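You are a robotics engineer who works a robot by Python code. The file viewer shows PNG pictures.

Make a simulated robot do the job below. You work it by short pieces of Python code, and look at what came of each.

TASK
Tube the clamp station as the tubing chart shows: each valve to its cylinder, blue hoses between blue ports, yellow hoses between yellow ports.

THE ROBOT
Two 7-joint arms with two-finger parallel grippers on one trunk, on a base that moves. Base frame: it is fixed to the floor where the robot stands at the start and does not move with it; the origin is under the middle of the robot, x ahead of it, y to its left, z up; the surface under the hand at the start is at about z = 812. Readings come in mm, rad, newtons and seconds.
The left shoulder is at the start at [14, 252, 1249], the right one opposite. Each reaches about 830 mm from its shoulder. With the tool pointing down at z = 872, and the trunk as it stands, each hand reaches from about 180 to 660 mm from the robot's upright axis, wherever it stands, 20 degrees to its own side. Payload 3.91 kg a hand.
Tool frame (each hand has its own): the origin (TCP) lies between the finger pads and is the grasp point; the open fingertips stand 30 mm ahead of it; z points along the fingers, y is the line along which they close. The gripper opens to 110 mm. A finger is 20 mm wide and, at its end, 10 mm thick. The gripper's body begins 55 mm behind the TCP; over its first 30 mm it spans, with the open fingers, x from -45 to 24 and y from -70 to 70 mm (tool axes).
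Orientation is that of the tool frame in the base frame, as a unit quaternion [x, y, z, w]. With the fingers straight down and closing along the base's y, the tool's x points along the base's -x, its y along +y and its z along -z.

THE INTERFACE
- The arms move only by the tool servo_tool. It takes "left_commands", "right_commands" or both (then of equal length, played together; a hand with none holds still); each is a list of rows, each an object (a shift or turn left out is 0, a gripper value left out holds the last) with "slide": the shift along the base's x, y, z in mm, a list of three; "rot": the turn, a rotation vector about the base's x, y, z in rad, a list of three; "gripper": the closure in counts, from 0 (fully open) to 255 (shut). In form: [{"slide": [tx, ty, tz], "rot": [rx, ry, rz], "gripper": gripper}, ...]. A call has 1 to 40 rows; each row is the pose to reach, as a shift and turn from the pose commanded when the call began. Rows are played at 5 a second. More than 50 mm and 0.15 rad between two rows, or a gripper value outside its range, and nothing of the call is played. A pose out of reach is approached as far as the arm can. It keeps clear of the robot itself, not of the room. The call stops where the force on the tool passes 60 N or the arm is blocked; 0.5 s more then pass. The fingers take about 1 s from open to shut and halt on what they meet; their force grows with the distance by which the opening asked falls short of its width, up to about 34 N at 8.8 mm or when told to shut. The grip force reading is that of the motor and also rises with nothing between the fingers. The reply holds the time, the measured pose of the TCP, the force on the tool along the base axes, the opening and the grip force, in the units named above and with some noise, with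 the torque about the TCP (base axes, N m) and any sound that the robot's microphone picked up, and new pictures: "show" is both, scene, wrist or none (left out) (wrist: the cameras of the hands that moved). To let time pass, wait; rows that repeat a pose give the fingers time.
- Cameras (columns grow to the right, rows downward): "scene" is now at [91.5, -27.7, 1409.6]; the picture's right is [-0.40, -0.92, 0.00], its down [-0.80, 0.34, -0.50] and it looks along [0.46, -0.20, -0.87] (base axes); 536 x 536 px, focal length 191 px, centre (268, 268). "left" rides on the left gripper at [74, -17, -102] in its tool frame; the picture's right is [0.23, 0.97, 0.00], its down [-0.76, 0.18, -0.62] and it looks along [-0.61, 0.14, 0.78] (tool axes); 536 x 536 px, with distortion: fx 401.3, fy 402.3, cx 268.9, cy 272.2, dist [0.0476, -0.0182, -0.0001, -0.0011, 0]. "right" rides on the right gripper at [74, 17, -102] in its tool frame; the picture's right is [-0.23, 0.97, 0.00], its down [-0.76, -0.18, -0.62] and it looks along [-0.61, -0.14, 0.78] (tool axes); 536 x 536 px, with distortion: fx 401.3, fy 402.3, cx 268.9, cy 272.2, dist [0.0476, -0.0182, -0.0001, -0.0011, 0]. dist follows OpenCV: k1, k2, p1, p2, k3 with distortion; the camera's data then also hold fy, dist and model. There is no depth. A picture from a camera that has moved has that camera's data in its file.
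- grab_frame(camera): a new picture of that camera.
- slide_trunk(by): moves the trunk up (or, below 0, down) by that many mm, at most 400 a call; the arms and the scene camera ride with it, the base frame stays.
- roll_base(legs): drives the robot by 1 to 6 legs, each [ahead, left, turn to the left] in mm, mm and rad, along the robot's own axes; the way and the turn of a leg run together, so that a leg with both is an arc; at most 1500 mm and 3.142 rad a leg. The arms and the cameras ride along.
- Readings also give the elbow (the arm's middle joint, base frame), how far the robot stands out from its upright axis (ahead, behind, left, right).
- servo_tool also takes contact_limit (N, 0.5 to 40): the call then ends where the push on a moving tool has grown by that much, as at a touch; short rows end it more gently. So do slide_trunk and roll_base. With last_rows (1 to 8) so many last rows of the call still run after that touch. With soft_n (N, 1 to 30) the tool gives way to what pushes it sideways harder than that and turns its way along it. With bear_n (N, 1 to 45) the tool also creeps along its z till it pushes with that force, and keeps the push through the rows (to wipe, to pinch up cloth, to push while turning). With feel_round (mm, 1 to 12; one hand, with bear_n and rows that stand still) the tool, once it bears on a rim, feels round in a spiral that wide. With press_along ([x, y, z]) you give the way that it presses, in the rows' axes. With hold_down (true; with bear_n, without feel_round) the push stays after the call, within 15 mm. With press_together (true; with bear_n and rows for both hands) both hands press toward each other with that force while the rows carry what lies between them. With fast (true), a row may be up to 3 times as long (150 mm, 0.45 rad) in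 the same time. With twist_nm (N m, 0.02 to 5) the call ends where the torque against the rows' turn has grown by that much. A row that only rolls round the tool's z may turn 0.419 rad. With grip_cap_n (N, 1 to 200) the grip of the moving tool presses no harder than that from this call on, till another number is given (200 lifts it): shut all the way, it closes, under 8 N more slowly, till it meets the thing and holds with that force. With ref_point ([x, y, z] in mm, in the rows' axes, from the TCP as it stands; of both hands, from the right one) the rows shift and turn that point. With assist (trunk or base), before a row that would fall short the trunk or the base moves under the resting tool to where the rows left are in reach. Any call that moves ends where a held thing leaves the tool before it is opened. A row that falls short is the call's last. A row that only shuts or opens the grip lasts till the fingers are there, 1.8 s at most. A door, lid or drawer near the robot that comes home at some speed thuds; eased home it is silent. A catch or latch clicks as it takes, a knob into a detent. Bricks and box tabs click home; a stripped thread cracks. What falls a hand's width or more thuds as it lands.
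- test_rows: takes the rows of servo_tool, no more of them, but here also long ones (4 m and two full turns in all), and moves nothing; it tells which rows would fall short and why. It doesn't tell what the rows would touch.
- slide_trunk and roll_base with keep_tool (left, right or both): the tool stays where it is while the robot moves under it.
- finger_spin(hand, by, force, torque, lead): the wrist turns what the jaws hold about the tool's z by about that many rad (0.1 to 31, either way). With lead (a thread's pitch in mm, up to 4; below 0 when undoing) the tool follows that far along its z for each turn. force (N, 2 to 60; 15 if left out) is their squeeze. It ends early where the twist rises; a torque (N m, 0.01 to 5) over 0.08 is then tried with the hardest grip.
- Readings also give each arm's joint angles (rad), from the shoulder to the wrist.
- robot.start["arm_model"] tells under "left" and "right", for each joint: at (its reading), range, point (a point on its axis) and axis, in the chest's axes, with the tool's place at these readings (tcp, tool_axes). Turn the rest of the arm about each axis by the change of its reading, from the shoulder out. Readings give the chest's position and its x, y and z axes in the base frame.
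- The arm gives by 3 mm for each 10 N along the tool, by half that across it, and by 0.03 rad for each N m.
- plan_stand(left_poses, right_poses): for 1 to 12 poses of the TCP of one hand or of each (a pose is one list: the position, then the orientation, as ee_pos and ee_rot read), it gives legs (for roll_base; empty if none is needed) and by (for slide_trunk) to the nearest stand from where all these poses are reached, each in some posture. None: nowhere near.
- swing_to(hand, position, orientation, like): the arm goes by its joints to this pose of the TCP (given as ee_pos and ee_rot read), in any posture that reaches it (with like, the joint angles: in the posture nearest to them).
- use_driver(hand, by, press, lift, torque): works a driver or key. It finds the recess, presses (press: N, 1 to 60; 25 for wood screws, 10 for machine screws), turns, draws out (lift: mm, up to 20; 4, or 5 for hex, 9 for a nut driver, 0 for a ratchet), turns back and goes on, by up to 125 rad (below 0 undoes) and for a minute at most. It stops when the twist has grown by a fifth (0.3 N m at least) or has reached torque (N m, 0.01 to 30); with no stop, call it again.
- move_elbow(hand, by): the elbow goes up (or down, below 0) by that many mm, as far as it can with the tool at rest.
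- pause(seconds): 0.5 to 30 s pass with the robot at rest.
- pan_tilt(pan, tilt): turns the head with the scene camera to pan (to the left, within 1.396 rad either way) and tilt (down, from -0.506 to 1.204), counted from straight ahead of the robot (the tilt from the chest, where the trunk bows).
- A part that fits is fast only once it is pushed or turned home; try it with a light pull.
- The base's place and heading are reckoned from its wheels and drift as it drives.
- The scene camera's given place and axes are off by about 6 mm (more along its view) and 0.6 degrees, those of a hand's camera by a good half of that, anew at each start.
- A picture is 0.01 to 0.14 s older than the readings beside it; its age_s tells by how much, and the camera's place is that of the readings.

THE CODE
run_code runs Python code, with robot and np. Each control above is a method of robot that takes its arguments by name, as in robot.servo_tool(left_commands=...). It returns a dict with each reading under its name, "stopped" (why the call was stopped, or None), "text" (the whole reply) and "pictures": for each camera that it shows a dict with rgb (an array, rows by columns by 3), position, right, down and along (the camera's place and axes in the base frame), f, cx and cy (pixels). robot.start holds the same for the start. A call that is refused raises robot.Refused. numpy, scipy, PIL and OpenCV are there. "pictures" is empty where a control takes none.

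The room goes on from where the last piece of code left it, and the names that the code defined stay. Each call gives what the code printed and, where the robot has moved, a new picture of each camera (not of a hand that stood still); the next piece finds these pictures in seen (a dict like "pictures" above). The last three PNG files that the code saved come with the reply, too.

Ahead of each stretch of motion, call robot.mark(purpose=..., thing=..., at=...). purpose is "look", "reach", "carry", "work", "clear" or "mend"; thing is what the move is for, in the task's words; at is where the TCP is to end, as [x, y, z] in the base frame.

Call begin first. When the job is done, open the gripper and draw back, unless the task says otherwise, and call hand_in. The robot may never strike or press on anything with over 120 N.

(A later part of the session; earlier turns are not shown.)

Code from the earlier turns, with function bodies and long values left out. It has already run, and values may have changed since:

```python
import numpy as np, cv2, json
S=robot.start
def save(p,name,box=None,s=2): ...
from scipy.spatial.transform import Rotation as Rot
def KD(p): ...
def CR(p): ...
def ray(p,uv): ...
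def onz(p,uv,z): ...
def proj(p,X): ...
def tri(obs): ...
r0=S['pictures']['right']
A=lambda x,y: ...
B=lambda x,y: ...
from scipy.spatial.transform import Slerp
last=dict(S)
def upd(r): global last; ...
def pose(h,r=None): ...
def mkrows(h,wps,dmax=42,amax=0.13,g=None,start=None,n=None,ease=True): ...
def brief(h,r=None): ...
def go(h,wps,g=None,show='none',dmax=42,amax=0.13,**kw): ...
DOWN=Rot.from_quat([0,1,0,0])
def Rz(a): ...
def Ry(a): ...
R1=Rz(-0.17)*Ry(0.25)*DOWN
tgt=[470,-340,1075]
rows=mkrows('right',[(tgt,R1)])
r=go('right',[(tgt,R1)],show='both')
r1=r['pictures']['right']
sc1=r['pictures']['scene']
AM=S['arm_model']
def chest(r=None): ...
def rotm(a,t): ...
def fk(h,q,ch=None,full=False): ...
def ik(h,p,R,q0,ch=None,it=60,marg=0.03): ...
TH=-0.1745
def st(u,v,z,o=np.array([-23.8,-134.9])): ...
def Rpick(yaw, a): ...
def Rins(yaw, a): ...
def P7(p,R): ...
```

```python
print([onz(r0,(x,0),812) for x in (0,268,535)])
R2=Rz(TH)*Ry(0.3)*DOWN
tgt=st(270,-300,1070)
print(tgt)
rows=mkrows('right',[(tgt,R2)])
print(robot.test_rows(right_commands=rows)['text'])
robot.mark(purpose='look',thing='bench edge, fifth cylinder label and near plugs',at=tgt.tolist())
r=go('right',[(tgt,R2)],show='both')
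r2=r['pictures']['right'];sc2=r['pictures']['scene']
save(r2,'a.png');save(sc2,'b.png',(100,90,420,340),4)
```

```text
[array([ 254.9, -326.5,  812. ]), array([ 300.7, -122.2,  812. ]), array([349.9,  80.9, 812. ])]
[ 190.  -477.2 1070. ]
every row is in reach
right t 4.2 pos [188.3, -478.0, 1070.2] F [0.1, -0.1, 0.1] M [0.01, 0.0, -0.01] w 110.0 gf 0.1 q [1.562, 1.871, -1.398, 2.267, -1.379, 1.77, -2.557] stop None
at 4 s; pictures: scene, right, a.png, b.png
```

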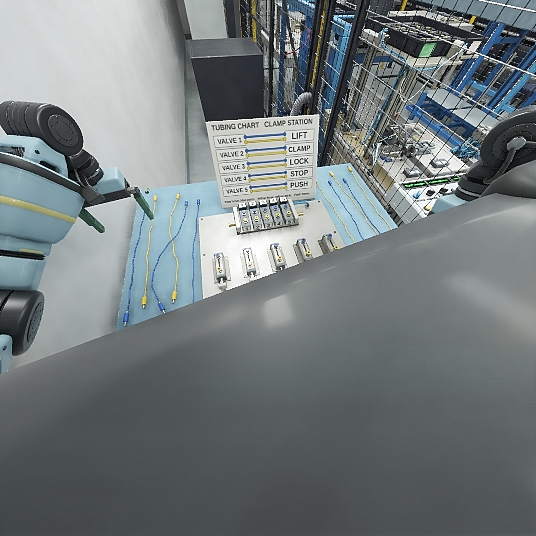

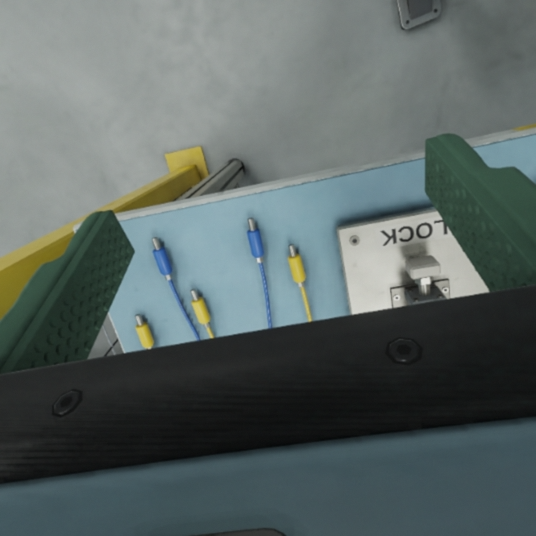

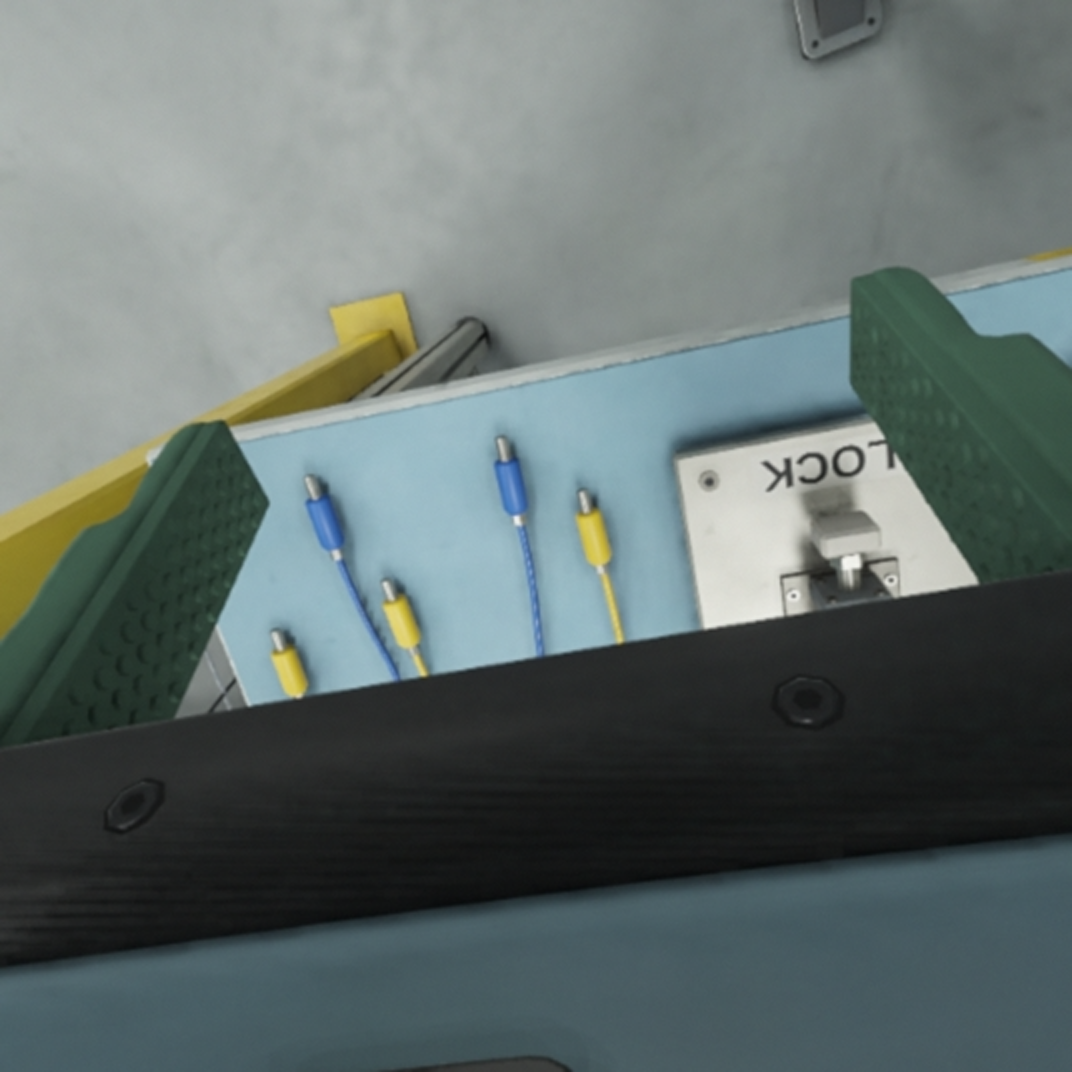

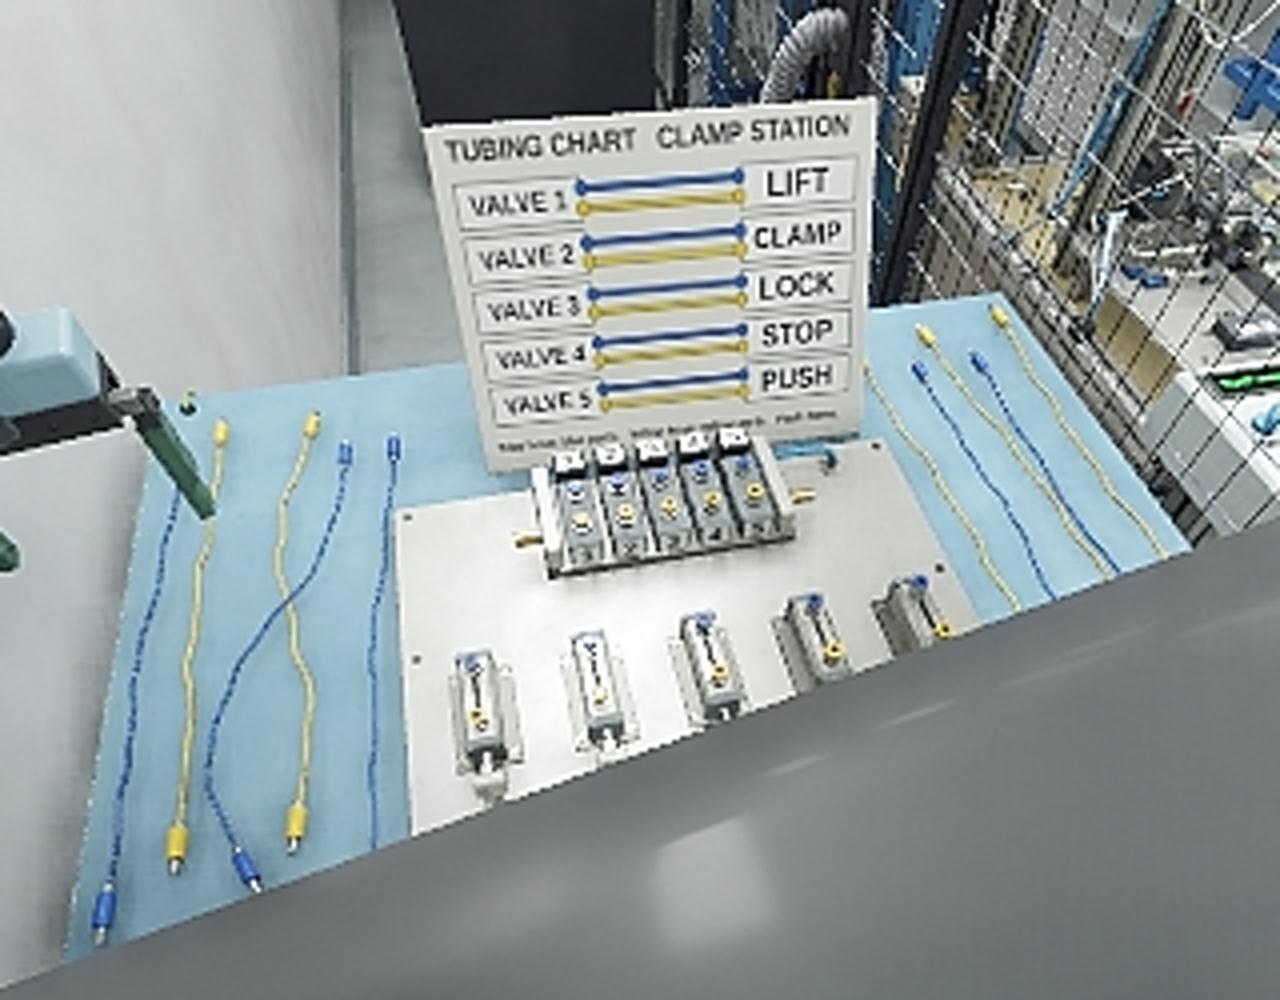

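```python
O=np.array([-23.8,-134.9])
def uv_(p):
    d=np.array(p[:2])-O; return np.array([d[0]*np.cos(TH)+d[1]*np.sin(TH),-d[0]*np.sin(TH)+d[1]*np.cos(TH),p[2]])
print('cam',uv_(r2['position']))
for n,q,z in [('edge',(235,440),812),('edge',(850,315),812),('edge2',(850,303),812),('rightedge',(218,628),812),('rightedge',(250,705),812),('postfoot',(385,345),0),('postplate',(330,308),0),('postplate',(404,293),0),('leg',(472,335),0),('thing',(840,40),0),('yellow',(1050,255),0),
  ('plate corner',(676,456),820),('b tip',(502,437),819),('b s0',(507,461),819),('b s1',(517,514),819),('b crimp',(519,526),819),('y tip',(584,490),819),('y s0',(588,512),819),('y s1',(600,566),819),('y c',(603,574),819),
  ('b2',(323,523),819),('y2',(402,620),819),('y3',(289,670),819)]:
    print(n,uv_(onz(r2,B(*q),z)))
for n,q,z in [('wall',(340,20),0),('wall',(350,370),0),('blackpost',(885,300),0),('blackpost',(885,300),812),('tab FR',(1000,293),812),('tabR',(1185,550),812),('tabFL',(150,400),812),('tabL',(68,945),812)]:
    print(n,uv_(onz(sc2,A(*q),z)))
for n,q in dict(b1n=(105,905),y1n=(178,842),b2n=(245,863),y2n=(296,822),y1f=(221,433),y2f=(312,425),b2f=(346,455),b3f=(394,448),ry1=(868,368),rb1=(920,371),ry2=(926,336),rb2=(978,361),ry3=(999,317),plFL=(397,510),plFR=(879,440),cBL=(490,470),cBR=(858,432)).items(): print(n,uv_(onz(sc2,A(*q),819)))
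save(r2,'a.png',(120,190,340,360),5)
save(sc2,'b.png',None,2)
```

```text
cam [ 226.8 -283.5 1187.3]
edge [ 288.9 -477.1  812. ]
edge [ 290.7 -184.5  812. ]
edge2 [ 285.7 -184.2  812. ]
rightedge [ 385.8 -523.7  812. ]
rightedge [ 435.3 -523.3  812. ]
postfoot [ 332.3 -623.7    0. ]
postplate [ 266.1 -687.3    0. ]
postplate [ 268.4 -575.6    0. ]
leg [ 344.6 -494.3    0. ]
thing [100.4  39.4   0. ]
yellow [407.8 284.1   0. ]
plate corner [ 336.3 -268.2  820. ]
b tip [ 311.5 -346.5  819. ]
b s0 [ 323.3 -346.9  819. ]
b s1 [ 350.4 -348.3  819. ]
b crimp [ 356.7 -348.7  819. ]
y tip [ 344.7 -313.7  819. ]
y s0 [ 356. -314.  819.]
y s1 [ 385.2 -313.6  819. ]
y c [ 389.8 -312.9  819. ]
b2 [ 336.6 -444.9  819. ]
y2 [ 396.2 -420.7  819. ]
y3 [ 414.2 -490.   819. ]
wall [4699.5  554.5    0. ]
wall [2208.   576.4    0. ]
blackpost [ 2167.9 -1040.4     0. ]
blackpost [ 973.7 -367.3  812. ]
tab FR [ 953.1 -520.3  812. ]
tabR [ 497.7 -509.   812. ]
tabFL [989.2 547.3 812. ]
tabL [340.2 545.2 812. ]
b1n [363.2 517.  819. ]
y1n [403.9 466.1 819. ]
b2n [373.  412.5 819. ]
y2n [399.5 373.2 819. ]
y1f [901.  458.9 819. ]
y2f [890.8 359.1 819. ]
b2f [831.9 322.7 819. ]
b3f [830.9 270.5 819. ]
ry1 [ 839.3 -291.3  819. ]
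rb1 [ 819.5 -350.   819. ]
ry2 [ 881.1 -383.5  819. ]
rb2 [ 820.8 -425.6  819. ]
ry3 [ 895.8 -488.9  819. ]
plFL [734.8 272.6 819. ]
plFR [ 717.8 -258.5  819. ]
cBL [771.5 170.7 819. ]
cBR [ 735.6 -240.2  819. ]
at 4 s; pictures: a.png, b.png
```

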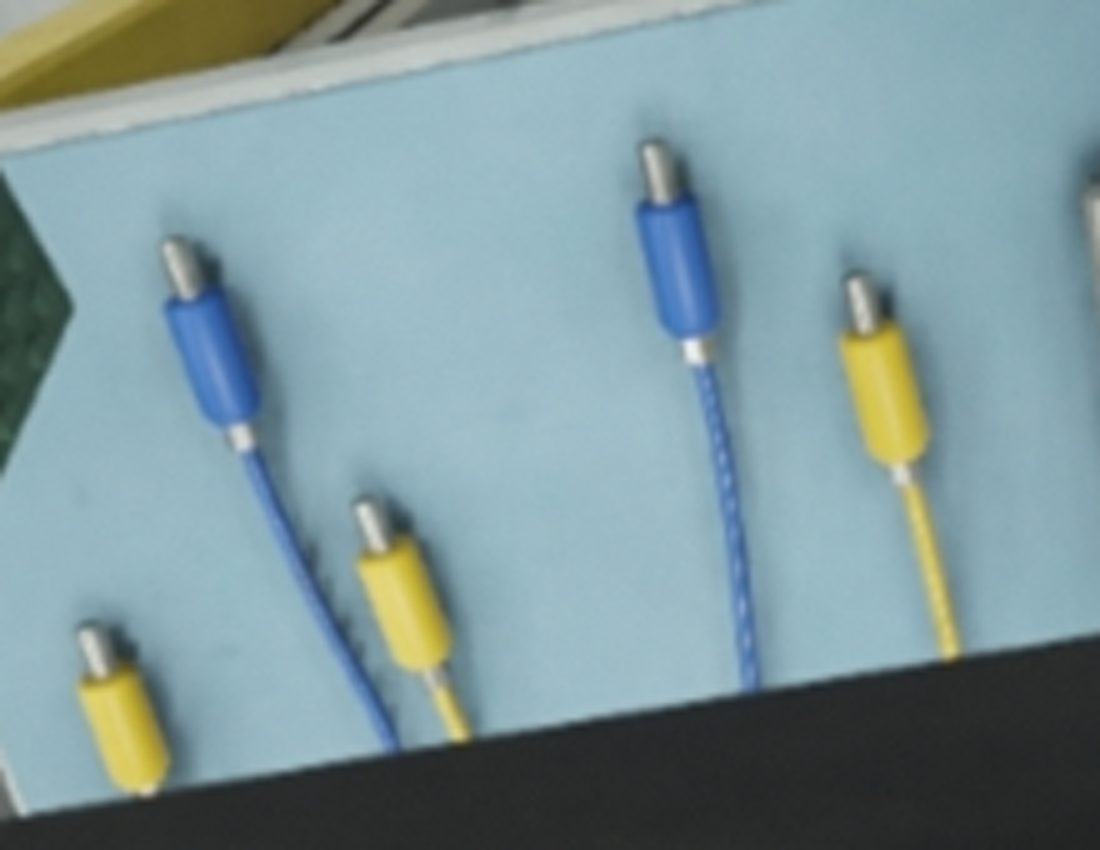

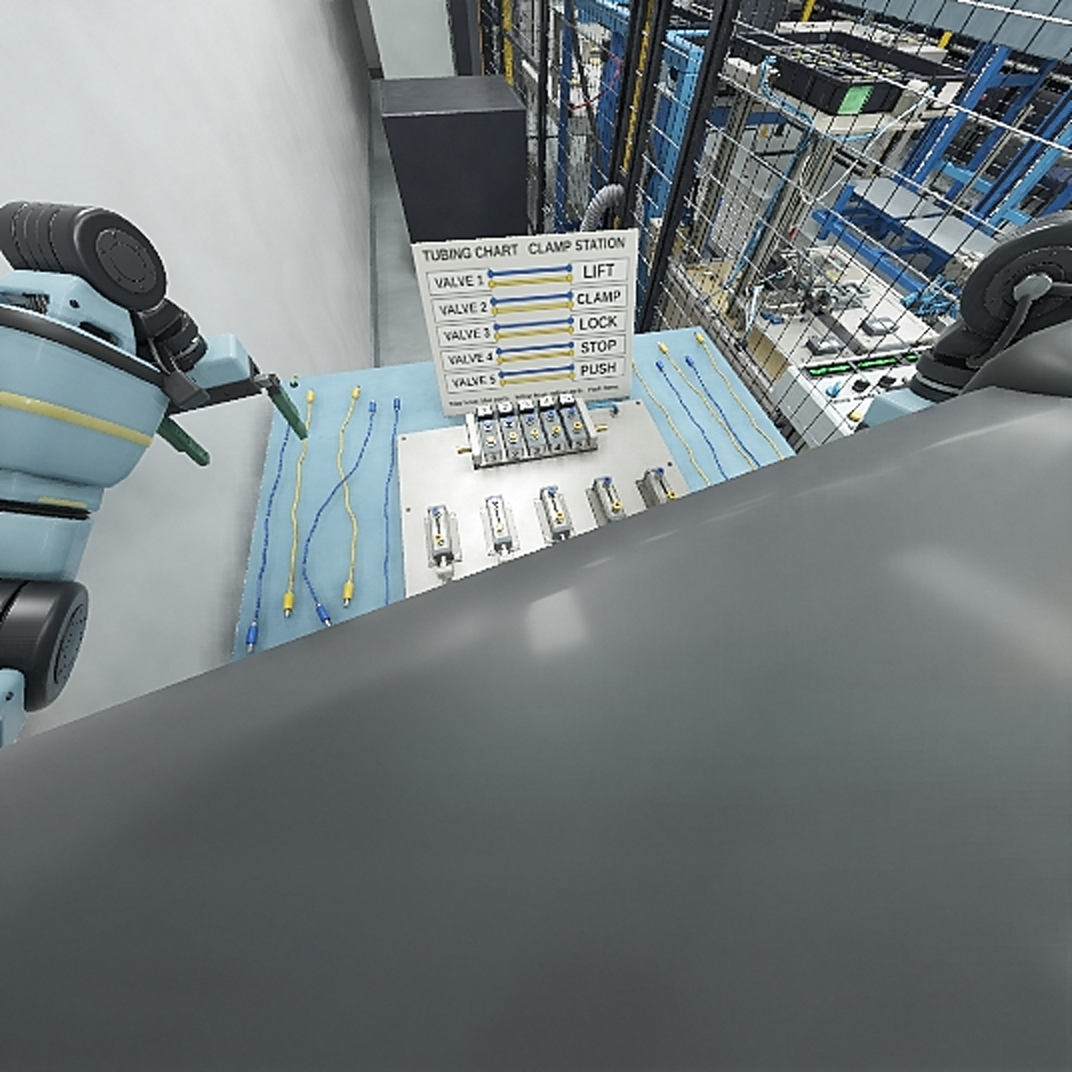

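```python
for q in [(535,0),(535,60),(535,120),(400,0),(268,0),(0,0),(268,180)]:
    print(q,[uv_(onz(r2,q,z)) for z in (0,200,400,600)])
save(r2,'a.png',(268,0,536,200),4)
h='left'
for q4 in (0.035,0.2,0.4,0.6,0.9,1.2):
    q=np.array(last['left_joint angles']);q[3]=q4
    p,R,pts,ax=fk(h,q,full=True);print(q4,np.linalg.norm(pts[5]-pts[1]))
print(r['text'])
```

```text
(535, 0) [array([123.7, 301. ,   0. ]), array([141.1, 202.5, 200. ]), array([158.4, 104. , 400. ]), array([175.8,   5.6, 600. ])]
(535, 60) [array([252.7, 304.5,   0. ]), array([248.3, 205.5, 200. ]), array([244. , 106.4, 400. ]), array([239.6,   7.4, 600. ])]
(535, 120) [array([395.3, 308.5,   0. ]), array([366.9, 208.7, 200. ]), array([338.5, 109. , 400. ]), array([310.1,   9.3, 600. ])]
(400, 0) [array([48.6, -3.2,  0. ]), array([ 78.6, -50.5, 200. ]), array([108.6, -97.7, 400. ]), array([ 138.6, -144.9,  600. ])]
(268, 0) [array([ -26.4, -315.5,    0. ]), array([  16.3, -310.1,  200. ]), array([  58.9, -304.7,  400. ]), array([ 101.5, -299.3,  600. ])]
(0, 0) [array([-177.4, -984.6,    0. ]), array([-109.3, -866.5,  200. ]), array([ -41.2, -748.4,  400. ]), array([  26.8, -630.3,  600. ])]
(268, 180) [array([ 399. , -410.3,    0. ]), array([ 370. , -388.9,  200. ]), array([ 341. , -367.6,  400. ]), array([ 312. , -346.2,  600. ])]
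0.035 640.9858199623129
0.2 642.8324770848295
0.4 639.2185526136955
0.6 629.2279700450415
0.9 602.5226021616085
1.2 562.3134273169895
t: 4.2
left_ee_pos: [575.3, 165.2, 1041.1]
left_ee_rot: [-0.001, 1.0, 0.001, -0.001]
left_force: [0.1, -0.6, 0.1]
left_moment: [0.0, 0.03, 0.0]
left_grip_width: 110.0
left_finger_force: 0.1
left_joint angles: [1.293, 0.201, -0.661, 1.175, 0.757, -2.016, 0.56]
left_elbow: [321.3, 299.5, 1121.4]
right_ee_pos: [188.3, -478.0, 1070.2]
right_ee_rot: [0.085, 0.986, 0.011, -0.145]
right_force: [0.1, -0.1, 0.1]
right_moment: [0.01, 0.0, -0.01]
right_grip_width: 110.0
right_finger_force: 0.1
right_joint angles: [1.562, 1.871, -1.398, 2.267, -1.379, 1.77, -2.557]
right_elbow: [-55.5, -579.6, 1266.1]
right joints allow a turn about the tool's z of: [5.585, -0.349]
trunk travel left (down, up): [-502.0, 13.0]
robot x, y, heading: [-0.8, -0.1, 0.001]
stands out: [627.0, 280.0, 378.0, 644.0]
chest position: [-4.2, 0.2, 1251.3]
chest axes: [[0.9823, 0.0001, -0.1874], [-0.0001, 1.0, 0.0], [0.1874, 0.0, 0.9823]]
head pan, tilt: [-0.408, 1.049]
at 4 s; pictures: a.png
```

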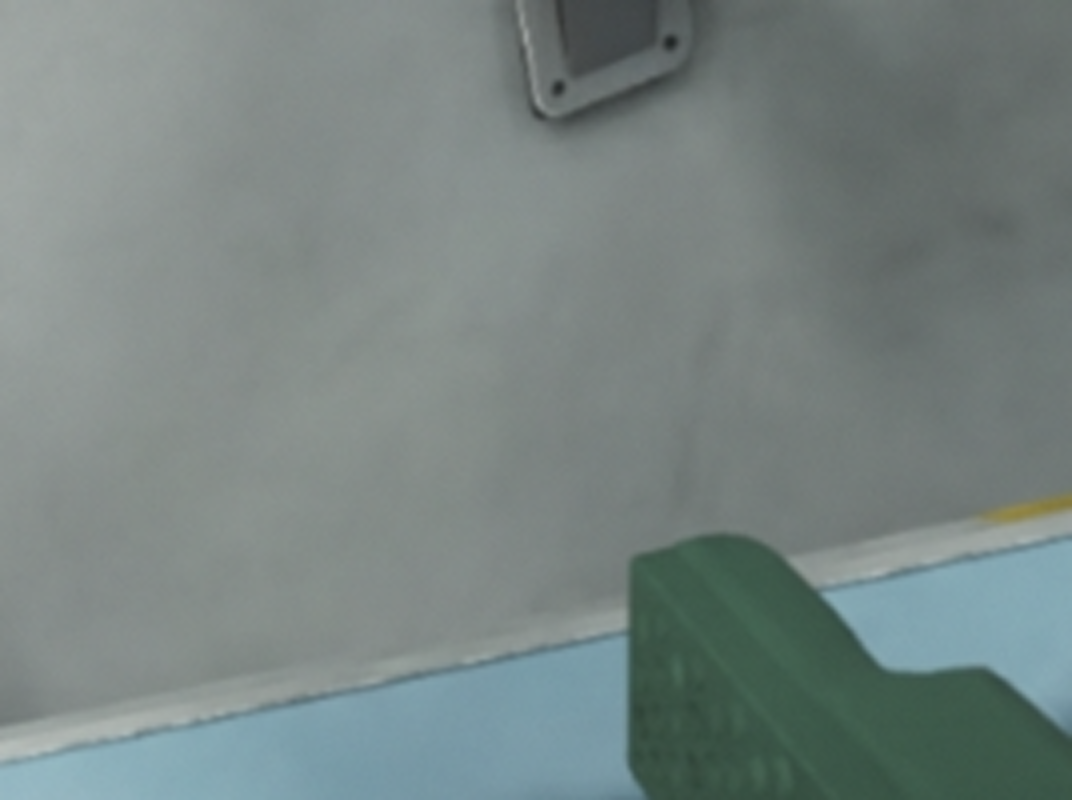

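```python
np.set_printoptions(precision=2,suppress=True,linewidth=170)
rng=np.random.default_rng(0)
def sols(h,p,R,ch=None,n=80):
    lo,hi=np.array(AM[h]['range']).T; out=[]
    for i in range(n):
        q,ep,er=ik(h,np.array(p,float),R,lo+(hi-lo)*rng.random(7),ch,it=50)
        if ep<1 and er<.005:
            e=fk(h,q,ch,True)[2][3]; out.append((q,e,np.min(np.minimum(q-lo,hi-q))))
    return out
def Rc(psi,t):  # psi: direction of the camera side, t>0: tool points toward that side
    return Rz(np.radians(psi)+np.pi)*Ry(np.radians(t))*DOWN
chx=(np.array([10,0,1150.]),Ry(0.3).as_matrix())
def tcp(p,R,d=24): return np.array(p,float)-d*R.as_matrix()[:,2]
for h,sg in (('left',1),('right',-1)):
  for name,p,psi,t in [('near in',(240,300,819),180,50),('near out',(250,490,819),180,50),('cylY lift',(313,0,885),110,-40),('cylY clamp',(313,200,885),110,-40),('far',(710,270,819),10,50),('far2',(670,330,819),45,50),('valve',(543,42,885),120,-40)]:
    R=Rc(sg*psi,t); P=tcp(np.array(p)*[1,sg,1],R)
    ss=sols(h,P,R,chx,50)
    ss=[s for s in ss if s[1][2]>930 and abs(s[1][1])<480]
    print(h,name,len(ss))
    for sgn in (1,-1):
        s2=sorted([s for s in ss if s[0][5]*sgn>0],key=lambda s:-s[2])
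        for s in s2[:2]: print('   ',s[0],s[1].round(0),round(s[2],2))
```

```text
left near in 6
    [-0.97  2.45  0.49  1.9  -0.82  1.28 -2.53] [ 289.  454. 1198.] 0.12
    [ 2.08  0.81 -2.47  1.9  -0.94  1.39 -2.44] [ 272.  480. 1171.] 0.09
    [ 2.09  0.8  -2.49  1.9   2.22 -1.38  0.7 ] [ 274.  477. 1173.] 0.07
    [-0.91  2.54  0.38  1.9   2.41 -1.21  0.53] [ 301.  432. 1216.] 0.03
left near out 11
    [ 1.55 -0.24  1.73  1.6   1.04  1.54  1.84] [ 340.  200. 1034.] 0.16
    [ 1.54 -0.24  1.73  1.6   1.04  1.54  1.84] [ 340.  200. 1034.] 0.16
    [ 1.69 -0.21  1.91  1.6  -2.24 -1.42 -1.22] [ 353.  211. 1073.] 0.19
    [ 2.01  0.    2.36  1.6  -2.73 -1.16 -0.87] [ 361.  274. 1171.] 0.13
left cylY lift 6
    [ 1.42  0.68 -1.5   2.42 -2.31  1.08 -2.59] [ 280.  437. 1024.] 0.09
    [ 1.56  0.68 -1.65  2.42 -2.33  0.99 -2.49] [ 294.  437. 1058.] 0.09
    [ 1.08  0.61 -1.16  2.42  0.82 -1.3   0.34] [240. 419. 946.] 0.09
    [ 1.61  0.67 -1.69  2.42  0.8  -0.96  0.68] [ 298.  436. 1068.] 0.09
left cylY clamp 1
    [-0.39  2.47 -0.05  2.48  1.84  0.23 -0.42] [ 218.  461. 1324.] 0.04
left far 13
    [ 1.74  0.55 -1.95  1.26 -2.57  0.78  1.55] [ 323.  402. 1093.] 0.29
    [ 1.91  0.46 -2.29  1.26 -2.5   0.67  1.78] [ 338.  379. 1135.] 0.28
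    [ 1.41  0.58 -1.37  1.26  0.41 -0.92 -1.94] [ 296.  408. 1018.] 0.98
    [ 1.97  0.4  -2.44  1.26  0.66 -0.62 -1.23] [ 344.  363. 1153.] 0.13
left far2 14
    [ 1.65  0.51 -1.79  1.22 -2.57  1.31  1.84] [ 325.  388. 1070.] 0.3
    [ 1.52  0.52 -1.56  1.22 -2.7   1.37  1.73] [ 315.  391. 1040.] 0.16
    [ 1.6   0.51 -1.7   1.22  0.52 -1.34 -1.34] [ 321.  389. 1059.] 0.67
    [ 1.32  0.48 -1.18  1.22  0.2  -1.43 -1.6 ] [297. 381. 992.] 0.57
left valve 10
    [ 1.08  0.39 -0.75  1.72 -2.16  1.32  2.95] [267. 361. 936.] 0.05
    [ 2.1   0.5  -2.18  1.72 -1.55  0.37 -2.97] [ 329.  391. 1195.] 0.03
    [ 1.59  0.62 -1.47  1.72  1.29 -0.84  0.06] [ 307.  420. 1066.] 0.8
    [ 1.15  0.45 -0.85  1.72  1.04 -1.25 -0.14] [274. 377. 954.] 0.76
right near in 9
    [-1.02  2.38  0.59  1.9  -0.89  1.35 -2.47] [ 279. -470. 1182.] 0.13
    [-1.02  2.38  0.6   1.9  -0.9   1.35 -2.47] [ 279. -471. 1181.] 0.13
    [-0.97  2.44  0.49  1.9   2.32 -1.28  0.61] [ 289. -455. 1198.] 0.12
    [ 2.09  0.8  -2.49  1.9   2.22 -1.38  0.7 ] [ 274. -477. 1173.] 0.07
right near out 7
    [ 1.61 -0.23  1.82  1.6   0.98  1.48  1.88] [ 347. -204. 1052.] 0.17
    [ 1.5  -0.25  1.68  1.6   1.08  1.58  1.82] [ 336. -199. 1022.] 0.15
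    [ 1.51 -0.25  1.69  1.6  -2.07 -1.57 -1.32] [ 337. -199. 1025.] 0.15
    [-0.81  2.42 -0.02  1.6   2.42 -1.3   0.01] [ 267. -472. 1227.] 0.14
right cylY lift 3
    [ 1.41  0.67 -1.49  2.42 -2.31  1.08 -2.59] [ 280. -436. 1022.] 0.09
    [ 1.46  0.68 -1.55  2.42 -2.32  1.05 -2.56] [ 285. -437. 1035.] 0.09
    [ 1.01  0.58 -1.1   2.42  0.82 -1.34  0.29] [ 231. -413.  932.] 0.09
right cylY clamp 4
    [-0.4   2.49 -0.06  2.48  1.82  0.26 -0.4 ] [ 221. -455. 1327.] 0.04
    [-0.4   2.54 -0.07  2.48  1.8   0.3  -0.36] [ 227. -443. 1333.] 0.03
    [-0.39  2.41 -0.02  2.48 -1.23 -0.18  2.63] [ 210. -474. 1316.] 0.04
    [-0.4   2.54 -0.07  2.48 -1.35 -0.3   2.78] [ 227. -443. 1333.] 0.03
right far 15
    [ 1.85  0.5  -2.17  1.26 -2.53  0.71  1.7 ] [ 333. -389. 1121.] 0.34
    [ 1.9   0.47 -2.27  1.26 -2.51  0.68  1.77] [ 337. -381. 1133.] 0.3
    [ 1.39  0.57 -1.33  1.26  0.4  -0.93 -1.97] [ 294. -407. 1013.] 0.97
    [ 1.25  0.53 -1.07  1.26  0.31 -0.98 -2.12] [ 282. -396.  981.] 0.88
right far2 9
    [ 1.76  0.47 -2.    1.22 -2.44  1.25  1.94] [ 335. -379. 1097.] 0.42
    [ 1.53  0.52 -1.58  1.22 -2.69  1.36  1.75] [ 316. -390. 1043.] 0.17
    [ 1.36  0.5  -1.27  1.22  0.26 -1.42 -1.55] [ 301. -385. 1003.] 0.59
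    [ 1.14  0.38 -0.83  1.22 -0.04 -1.45 -1.8 ] [ 280. -355.  949.] 0.56
right valve 8
    [ 1.08  0.39 -0.74  1.72 -2.17  1.33  2.95] [ 267. -359.  935.] 0.05
    [ 2.09  0.51 -2.17  1.72 -1.56  0.37 -2.97] [ 329. -391. 1194.] 0.03
    [ 1.69  0.62 -1.61  1.72  1.34 -0.76  0.09] [ 312. -421. 1090.] 0.8
    [ 2.01  0.55 -2.06  1.72  1.52 -0.46  0.16] [ 326. -402. 1173.] 0.51
at 4 s; pictures: none, as the robot has not moved
```

```python
def sim(h,q,path,ch=None,n=None):
    p0,R0=fk(h,q,ch);R0=Rot.from_matrix(R0)
    rows=mkrows(h,path,dmax=15,amax=.05,start=(p0,R0),ease=False)
    Q=[];E=[];err=[]
    for w in rows:
        q,ep,er=ik(h,p0+w['slide'],Rot.from_rotvec(w['rot'])*R0,q,ch,it=15,marg=0.0)
        Q.append(q);E.append(fk(h,q,ch,True)[2][3]);err.append((ep,er))
    return np.array(Q),np.array(E),np.array(err)
Q,E,er=sim('right',np.array(S['right_joint angles']),[([470,-340,1075],R1)],chest(S));print(Q[-1],E[-1])
Q,E,er=sim('right',np.array([1.648,0.895,-1.391,1.492,-1.461,1.845,-2.349]),[(st(270,-300,1070),R2)],chest(S));print(Q[-1],E[-1])
def family(h,p,R,q0,ch=None,step=0.12,n=40):
    lo,hi=np.array(AM[h]['range']).T
    q0,ep,er=ik(h,np.array(p,float),R,q0,ch,it=200); out=[]
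    for sg in (1,-1):
        q=q0.copy();prev=None;l=[]
        for i in range(n):
            pp,RR,pts,axs=fk(h,q,ch,True)
            J=np.vstack([np.cross(axs,pp-pts).T/300,axs.T]);nv=np.linalg.svd(J)[2][-1]
            nv=nv*(sg*np.sign(nv[2]) if prev is None else np.sign(nv@prev));prev=nv
            if i or sg==1: l.append((q.copy(),pts[3]))
            q,ep,er=ik(h,np.array(p,float),R,q+step*nv,ch)
            if ep>1 or er>.005 or np.min(np.minimum(q-lo,hi-q))<0.04: break
        out=l if sg==1 else l[::-1]+out
    return out
R=Rc(180,45);P=tcp((305,-340,1050),R)
for q,e in family('right',P,R,[2,0.6,-2.2,1.7,2,-1.4,0.5],step=.2): print(q,e.round(0))
```

```text
[ 1.52  0.87 -1.2   1.49 -1.55  1.94 -2.34] [ 246.76 -488.93 1206.93]
[ 1.56  1.86 -1.41  2.26 -1.38  1.77 -2.55] [ -48.48 -580.38 1266.15]
[ 2.28  0.86 -2.45  1.77  2.31 -1.71  0.6 ] [ 227. -492. 1342.]
[ 2.19  0.92 -2.31  1.77  2.26 -1.77  0.66] [ 223. -503. 1321.]
[ 2.1   0.96 -2.17  1.77  2.21 -1.83  0.71] [ 219. -511. 1301.]
[ 1.99  1.   -2.02  1.77  2.17 -1.89  0.75] [ 216. -517. 1282.]
[ 1.88  1.02 -1.87  1.77  2.13 -1.95  0.79] [ 214. -520. 1263.]
at 4 s; pictures: none, as the robot has not moved
```

```python
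for t,pp in [(20,(340,-330,1030)),(30,(330,-330,1020)),(30,(380,-330,1020))]:
    R=Rc(180,t);P=tcp(pp,R);print(t,P)
    for q,e in family('right',P,R,[2,0.6,-2.2,1.7,2,-1.4,0.5],step=.25): print('  ',q,e.round(0))
R=Rc(180,50)
for pp in [(290,-314,819),(270,-347,819),(345,-490,819),(300,-400,819)]:
    P=tcp(pp,R);print(pp)
    for q,e in family('right',P,R,[2,0.6,-2.2,1.7,2,-1.4,0.5],chx,step=.3): print('  ',q,e.round(0))
```

```text
20 [ 348.21 -330.   1052.55]
   [ 2.41  0.95 -2.46  1.97  2.05 -1.39  0.72] [ 196. -511. 1355.]
   [ 2.29  1.02 -2.3   1.96  1.98 -1.48  0.77] [ 193. -523. 1329.]
   [ 2.16  1.07 -2.12  1.97  1.93 -1.56  0.8 ] [ 190. -531. 1304.]
   [ 2.02  1.1  -1.94  1.96  1.88 -1.64  0.83] [ 188. -536. 1282.]
   [ 1.87  1.12 -1.76  1.96  1.84 -1.71  0.85] [ 187. -538. 1261.]
   [ 1.72  1.12 -1.57  1.96  1.8  -1.77  0.86] [ 186. -539. 1241.]
   [ 1.57  1.12 -1.39  1.96  1.77 -1.84  0.88] [ 185. -538. 1221.]
   [ 1.42  1.1  -1.21  1.96  1.73 -1.91  0.89] [ 185. -536. 1200.]
30 [ 342.   -330.   1040.78]
   [ 2.32  0.88 -2.46  1.86  2.16 -1.47  0.65] [ 220. -497. 1348.]
   [ 2.21  0.95 -2.3   1.86  2.09 -1.56  0.71] [ 214. -510. 1321.]
   [ 2.08  1.   -2.12  1.86  2.03 -1.64  0.75] [ 210. -519. 1296.]
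   [ 1.95  1.04 -1.94  1.86  1.97 -1.72  0.79] [ 207. -525. 1273.]
   [ 1.81  1.06 -1.76  1.86  1.93 -1.79  0.82] [ 204. -528. 1251.]
   [ 1.66  1.07 -1.57  1.86  1.88 -1.86  0.84] [ 202. -529. 1229.]
   [ 1.52  1.06 -1.39  1.86  1.84 -1.93  0.86] [ 200. -528. 1208.]
30 [ 392.   -330.   1040.78]
   [ 2.24  0.77 -2.43  1.65  2.22 -1.5   0.55] [ 250. -469. 1345.]
   [ 2.15  0.84 -2.26  1.64  2.13 -1.59  0.6 ] [ 245. -484. 1320.]
   [ 2.03  0.89 -2.09  1.65  2.05 -1.67  0.65] [ 241. -494. 1295.]
   [ 1.91  0.92 -1.91  1.64  1.98 -1.75  0.69] [ 238. -500. 1271.]
   [ 1.78  0.94 -1.72  1.64  1.91 -1.83  0.72] [ 235. -504. 1247.]
   [ 1.65  0.95 -1.54  1.64  1.85 -1.91  0.75] [ 233. -504. 1224.]
(290, -314, 819)
   [ 2.09  0.72 -2.51  1.7   2.3  -1.45  0.55] [ 291. -457. 1177.]
   [ 1.97  0.81 -2.32  1.7   2.18 -1.56  0.64] [ 276. -477. 1149.]
   [ 1.84  0.87 -2.11  1.7   2.09 -1.66  0.7 ] [ 262. -491. 1122.]
   [ 1.69  0.92 -1.9   1.7   2.01 -1.75  0.75] [ 249. -499. 1095.]
   [ 1.53  0.94 -1.68  1.7   1.93 -1.85  0.79] [ 236. -503. 1068.]
   [ 1.37  0.94 -1.46  1.7   1.86 -1.95  0.83] [ 225. -503. 1042.]
(270, -347, 819)
   [ 2.01  0.91 -2.36  1.75  2.13 -1.56  0.6 ] [ 252. -501. 1153.]
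   [ 1.87  0.97 -2.15  1.75  2.04 -1.66  0.66] [ 237. -513. 1127.]
   [ 1.71  1.02 -1.93  1.75  1.97 -1.76  0.7 ] [ 224. -520. 1102.]
   [ 1.54  1.04 -1.71  1.75  1.91 -1.84  0.74] [ 212. -524. 1078.]
   [ 1.38  1.04 -1.49  1.75  1.85 -1.93  0.77] [ 201. -524. 1054.]
(345, -490, 819)
   [ 1.94  0.88 -2.39  1.17  2.08 -1.77  0.1 ] [ 259. -494. 1138.]
   [ 1.83  0.93 -2.17  1.17  1.96 -1.85  0.14] [ 247. -504. 1119.]
   [ 1.71  0.97 -1.94  1.17  1.84 -1.94  0.17] [ 236. -511. 1100.]
(300, -400, 819)
   [ 2.    0.92 -2.38  1.57  2.11 -1.65  0.43] [ 248. -504. 1152.]
   [ 1.87  0.98 -2.16  1.57  2.02 -1.75  0.48] [ 234. -515. 1128.]
   [ 1.72  1.03 -1.94  1.57  1.93 -1.83  0.52] [ 222. -522. 1105.]
   [ 1.57  1.05 -1.71  1.57  1.86 -1.92  0.55] [ 211. -525. 1082.]
at 4 s; pictures: none, as the robot has not moved
```

```python
R=Rc(180,30);P=tcp((380,-330,1020),R)
q,ep,er=ik('right',P,R,[2.15,0.84,-2.26,1.64,2.13,-1.59,0.6])
qa=np.array(last['right_joint angles'])
for s in np.linspace(0,1,9):
    p,RR,pts,ax=fk('right',qa+(q-qa)*s,full=True);print(uv_(p+30*RR[:,2]).round(0),uv_(pts[3]).round(0),uv_(pts[5]).round(0))
```

```text
[ 259. -301. 1042.] [  49. -442. 1266.] [ 323. -300. 1252.]
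[ 312. -159. 1060.] [  91. -441. 1253.] [ 357. -286. 1234.]
[ 388.  -65. 1131.] [ 133. -434. 1245.] [ 390. -266. 1219.]
[ 492.  -35. 1183.] [ 174. -422. 1244.] [ 421. -242. 1206.]
[ 592.  -48. 1170.] [ 213. -405. 1249.] [ 450. -214. 1198.]
[ 642.  -78. 1097.] [ 249. -383. 1260.] [ 475. -185. 1193.]
[ 615. -105. 1014.] [ 280. -358. 1276.] [ 498. -156. 1193.]
[ 529. -121.  977.] [ 305. -329. 1296.] [ 519. -129. 1196.]
[ 429. -123. 1015.] [ 325. -297. 1320.] [ 537. -104. 1205.]
at 4 s; pictures: none, as the robot has not moved
```

```python
robot.mark(purpose='reach',thing='near plugs of the right-hand hoses',at=P.tolist())
r=upd(robot.swing_to(hand='right',position=P.tolist(),orientation=R.as_quat().tolist(),like=q.tolist()));brief('right');print(r['right_elbow'],r['stands out'])
r3=robot.grab_frame(camera='right')['pictures']['right']
robot.mark(purpose='look',thing='fence post beside the bench',at=P.tolist())
r=upd(robot.pan_tilt(pan=-1.2,tilt=0.55));sc3=r['pictures']['scene']
im=np.ascontiguousarray(sc3['rgb']).copy()
for z in range(700,1600,100):
    x,y=proj(sc3,st(332,-624,z));cv2.circle(im,(int(x),int(y)),2,(255,0,0),-1);cv2.putText(im,str(z),(int(x)+4,int(y)),0,.3,(255,0,0))
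save(im,'a.png');save(r3,'b.png')
```

```text
right t 10.0 pos [390.9, -329.7, 1040.8] F [0.5, 0.6, -0.7] M [0.0, -0.02, 0.02] w 110.0 gf 0.0 q [2.068, 0.859, -2.178, 1.634, 2.089, -1.63, 0.628] stop None
[243.6, -488.3, 1307.4] [627.0, 280.0, 377.0, 567.0]
at 12 s; pictures: scene, right, a.png, b.png
```

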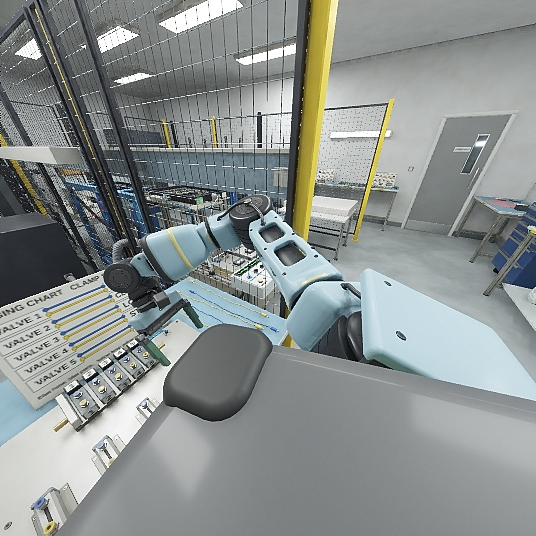

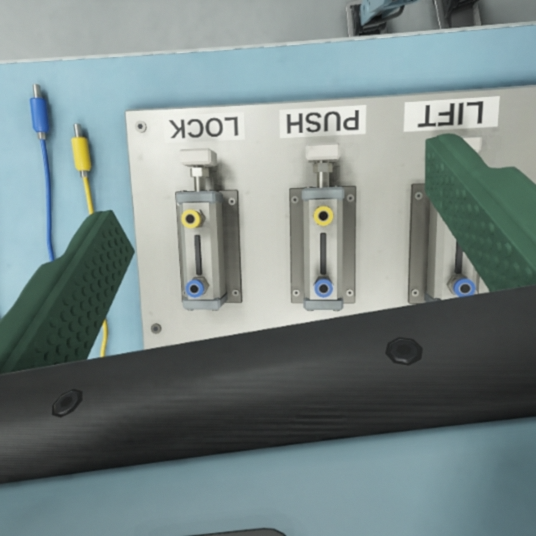

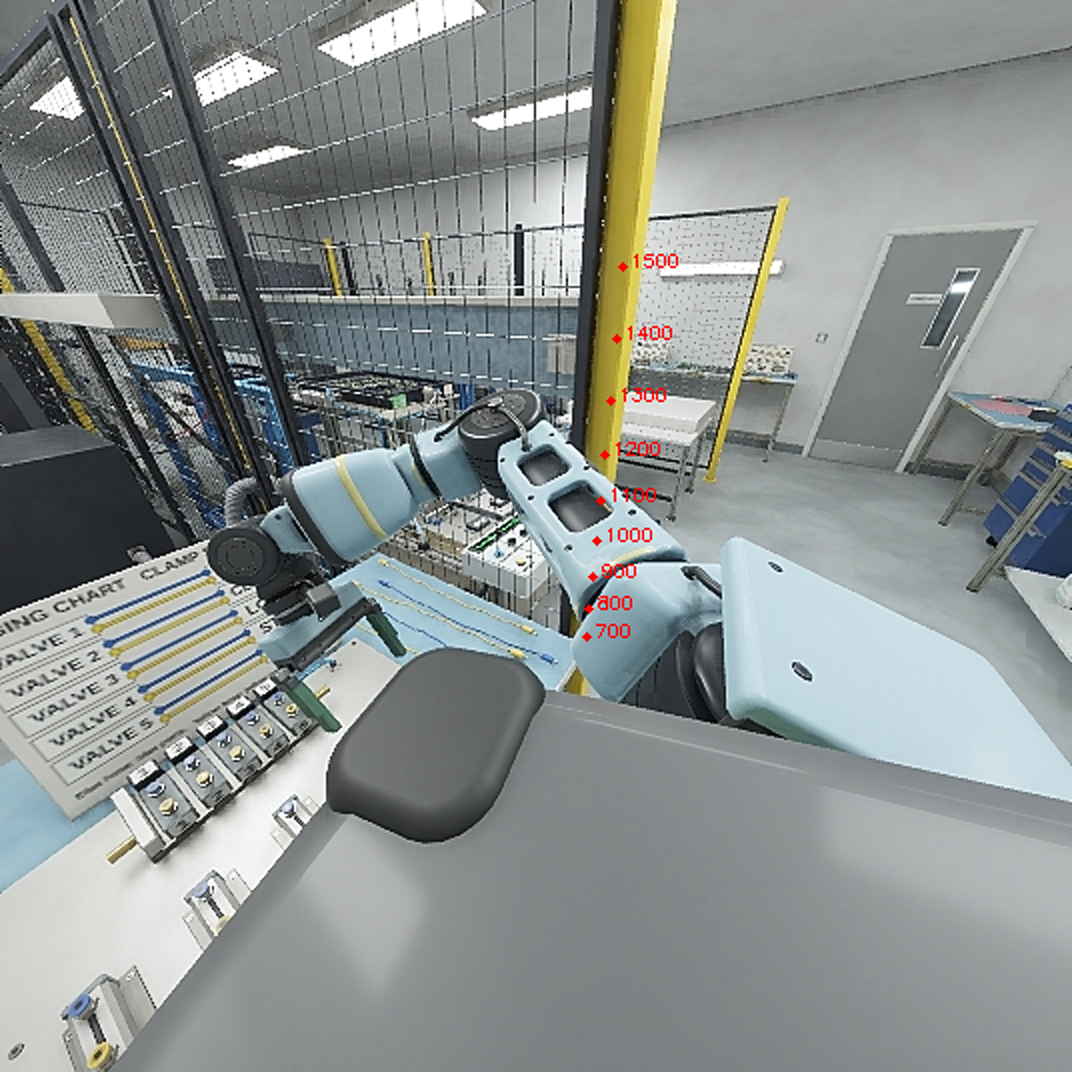

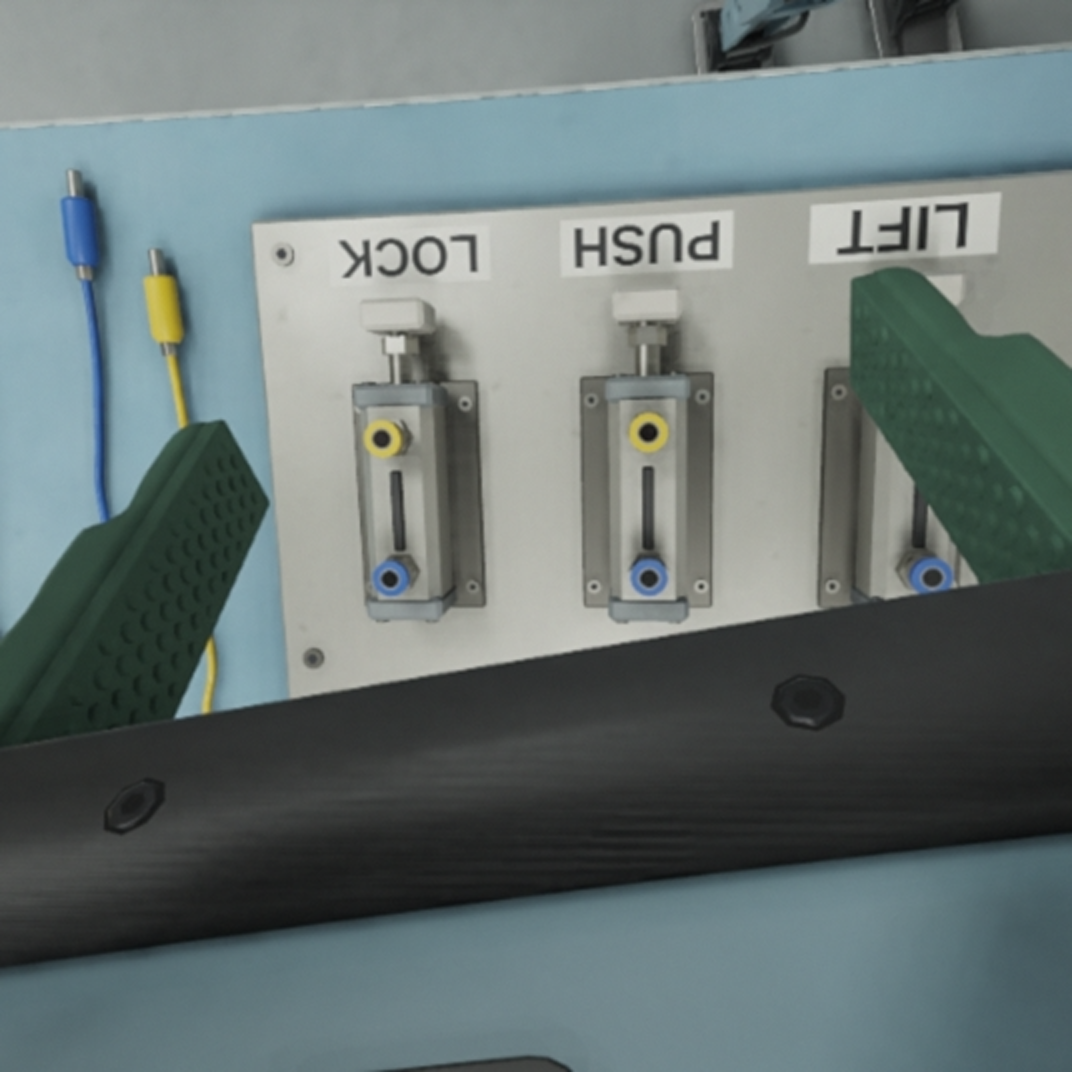

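```python
print([uv_(onz(r3,B(*q),819)).round(1) for q in [(73,170),(76,197),(83,265),(85,279),(156,249),(160,276),(167,342),(169,355)]])
def best(h,p,psi,t,ch,q0):
    R=Rc(psi,t);P=tcp(p,R)
    q,ep,er=ik(h,P,R,q0,ch,it=200)
    if ep>1 or er>.005: return None
    f=family(h,P,R,q,ch,step=.15,n=25)
    f=[x for x in f if x[1][2]>1000 and x[0][2]>-2.45]
    if not f: return None
    return min(f,key=lambda x:abs(x[1][1]))
qn=[2,0.7,-2.3,1.6,2.1,-1.5,0.5];qi=[1.6,0.6,-1.5,1.9,1.2,-.9,0.2];qf=[1.5,.5,-1.5,1.1,.4,-1,-1.8]
for F,V,H,D in [(70,0,0,100),(70,60,0,100),(70,100,0,100),(40,60,0,100),(40,80,.17,100),(70,60,0,30),(100,60,0,30)]:
    ch=(np.array([F+(8 if D>50 else 0),V,1252-D]),(Rz(H)*Ry(0.18+D*.0012)).as_matrix())
    s=''
    for n,p,psi,t,q0 in [('y1',(370,-314,819),180,50,qn),('b1',(337,-347,819),180,50,qn),('b2',(337,-445,819),180,50,qn),('y3',(414,-490,819),180,50,qn),('LockY',(433,-200,885),-120,-40,qi),('StopY',(433,100,885),-110,-40,qi),('V3',(663,0,885),-120,-40,qi),('far',(839,-305,819),0,50,qf),('far2',(800,-380,819),-30,50,qf)]:
        b=best('right',p,psi,t,ch,q0)
        s+=f' {n}:'+('--' if b is None else f'{b[1][1]:.0f}/{b[0][3]:.2f}/{b[0][5]:.1f}')
    print(F,V,H,D,s)
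```

```text
[array([ 317.8, -343.2,  819. ]), array([ 328.6, -343.4,  819. ]), array([ 356.4, -344. ,  819. ]), array([ 362.3, -343.9,  819. ]), array([ 351.1, -309.9,  819. ]), array([ 362.2, -309.4,  819. ]), array([ 390. , -309.4,  819. ]), array([ 395.5, -309.2,  819. ])]
70 0 0 100  y1:-458/1.64/-1.5 b1:-499/1.75/-1.5 b2:-535/1.62/-1.7 y3:-492/1.16/-1.8 LockY:-548/2.39/-1.1 StopY:-199/2.08/-0.3 V3:-298/1.43/-0.2 far:-353/0.82/-0.2 far2:-369/0.97/-0.7
70 60 0 100  y1:-432/1.59/-1.6 b1:-460/1.68/-1.6 b2:-484/1.48/-1.7 y3:-433/0.95/-1.8 LockY:-501/2.32/-1.0 StopY:-222/2.20/-0.4 V3:-285/1.49/-0.3 far:-313/0.74/-0.2 far2:-332/0.91/-0.6
70 100 0 100  y1:-405/1.53/-1.6 b1:-435/1.61/-1.7 b2:-446/1.37/-1.8 y3:-388/0.75/-1.8 LockY:-444/2.25/-0.2 StopY:-247/2.26/-0.4 V3:-280/1.51/-0.3 far:-293/0.63/-0.2 far2:-303/0.83/-0.5
40 60 0 100  y1:-415/1.45/-1.7 b1:-444/1.56/-1.6 b2:-468/1.35/-1.8 y3:-405/0.71/-1.9 LockY:-494/2.23/-1.1 StopY:-231/2.10/-0.3 V3:-270/1.33/-0.3 far:-- far2:-195/0.60/-0.6
40 80 0.17 100  y1:-427/1.61/-1.7 b1:-452/1.68/-1.7 b2:-466/1.46/-1.8 y3:-417/0.92/-1.8 LockY:-453/2.31/-0.1 StopY:-255/2.28/-0.4 V3:-297/1.56/-0.3 far:-310/0.80/-0.1 far2:-326/0.96/-0.6
70 60 0 30  y1:-404/1.39/-1.5 b1:-432/1.49/-1.5 b2:-458/1.28/-1.6 y3:-392/0.61/-1.7 LockY:-448/2.19/-1.2 StopY:-228/2.07/-0.4 V3:-273/1.35/-0.2 far:-- far2:-198/0.51/-0.4
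100 60 0 30  y1:-420/1.52/-1.5 b1:-454/1.61/-1.5 b2:-473/1.41/-1.6 y3:-427/0.87/-1.7 LockY:-446/2.28/-1.2 StopY:-228/2.16/-0.5 V3:-285/1.50/-0.1 far:-304/0.67/-0.1 far2:-302/0.85/-0.8
at 12 s; pictures: none, as the robot has not moved
```

```python
OBS={'r0':(r0,S),'r1':(r1,None),'r2':(r2,None),'r3':(r3,None)}
robot.mark(purpose='reach',thing='right-hand hoses',at=st(466,-240,940).tolist())
upd(robot.pan_tilt(pan=-0.25,tilt=0.85))
r=upd(robot.roll_base(legs=[[71.4,-53.2,-0.1755]]));print(r['stopped'],r['robot x, y, heading'])
r=upd(robot.slide_trunk(by=-100));print(r['text'])
```

```text
None [67.3, -57.9, -0.172]
t: 16.4
left_ee_pos: [663.4, 3.2, 942.8]
left_ee_rot: [0.087, 0.996, 0.0, 0.002]
left_force: [0.5, 0.1, -0.4]
left_moment: [-0.01, 0.01, 0.04]
left_grip_width: 110.0
left_finger_force: 0.0
left_joint angles: [1.576, 0.367, -0.84, 1.452, 1.023, -2.012, 0.798]
left_elbow: [483.0, 224.2, 1014.9]
right_ee_pos: [396.0, -451.9, 940.9]
right_ee_rot: [0.086, 0.962, 0.022, -0.259]
right_force: [-0.9, 0.5, 0.3]
right_moment: [-0.01, -0.01, 0.03]
right_grip_width: 110.0
right_finger_force: 0.1
right_joint angles: [1.723, 1.042, -1.267, 1.855, 1.827, -2.004, 0.888]
right_elbow: [220.1, -617.0, 1089.6]
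trunk travel left (down, up): [-403.0, 112.0]
robot x, y, heading: [67.5, -58.1, -0.172]
stands out: [627.0, 290.0, 431.0, 599.0]
chest position: [113.5, -66.0, 1147.1]
chest axes: [[0.8805, -0.1561, -0.4476], [0.1744, 0.9847, -0.0001], [0.4407, -0.078, 0.8942]]
head pan, tilt: [-0.25, 0.85]
at 16 s; pictures: scene, right, left
```

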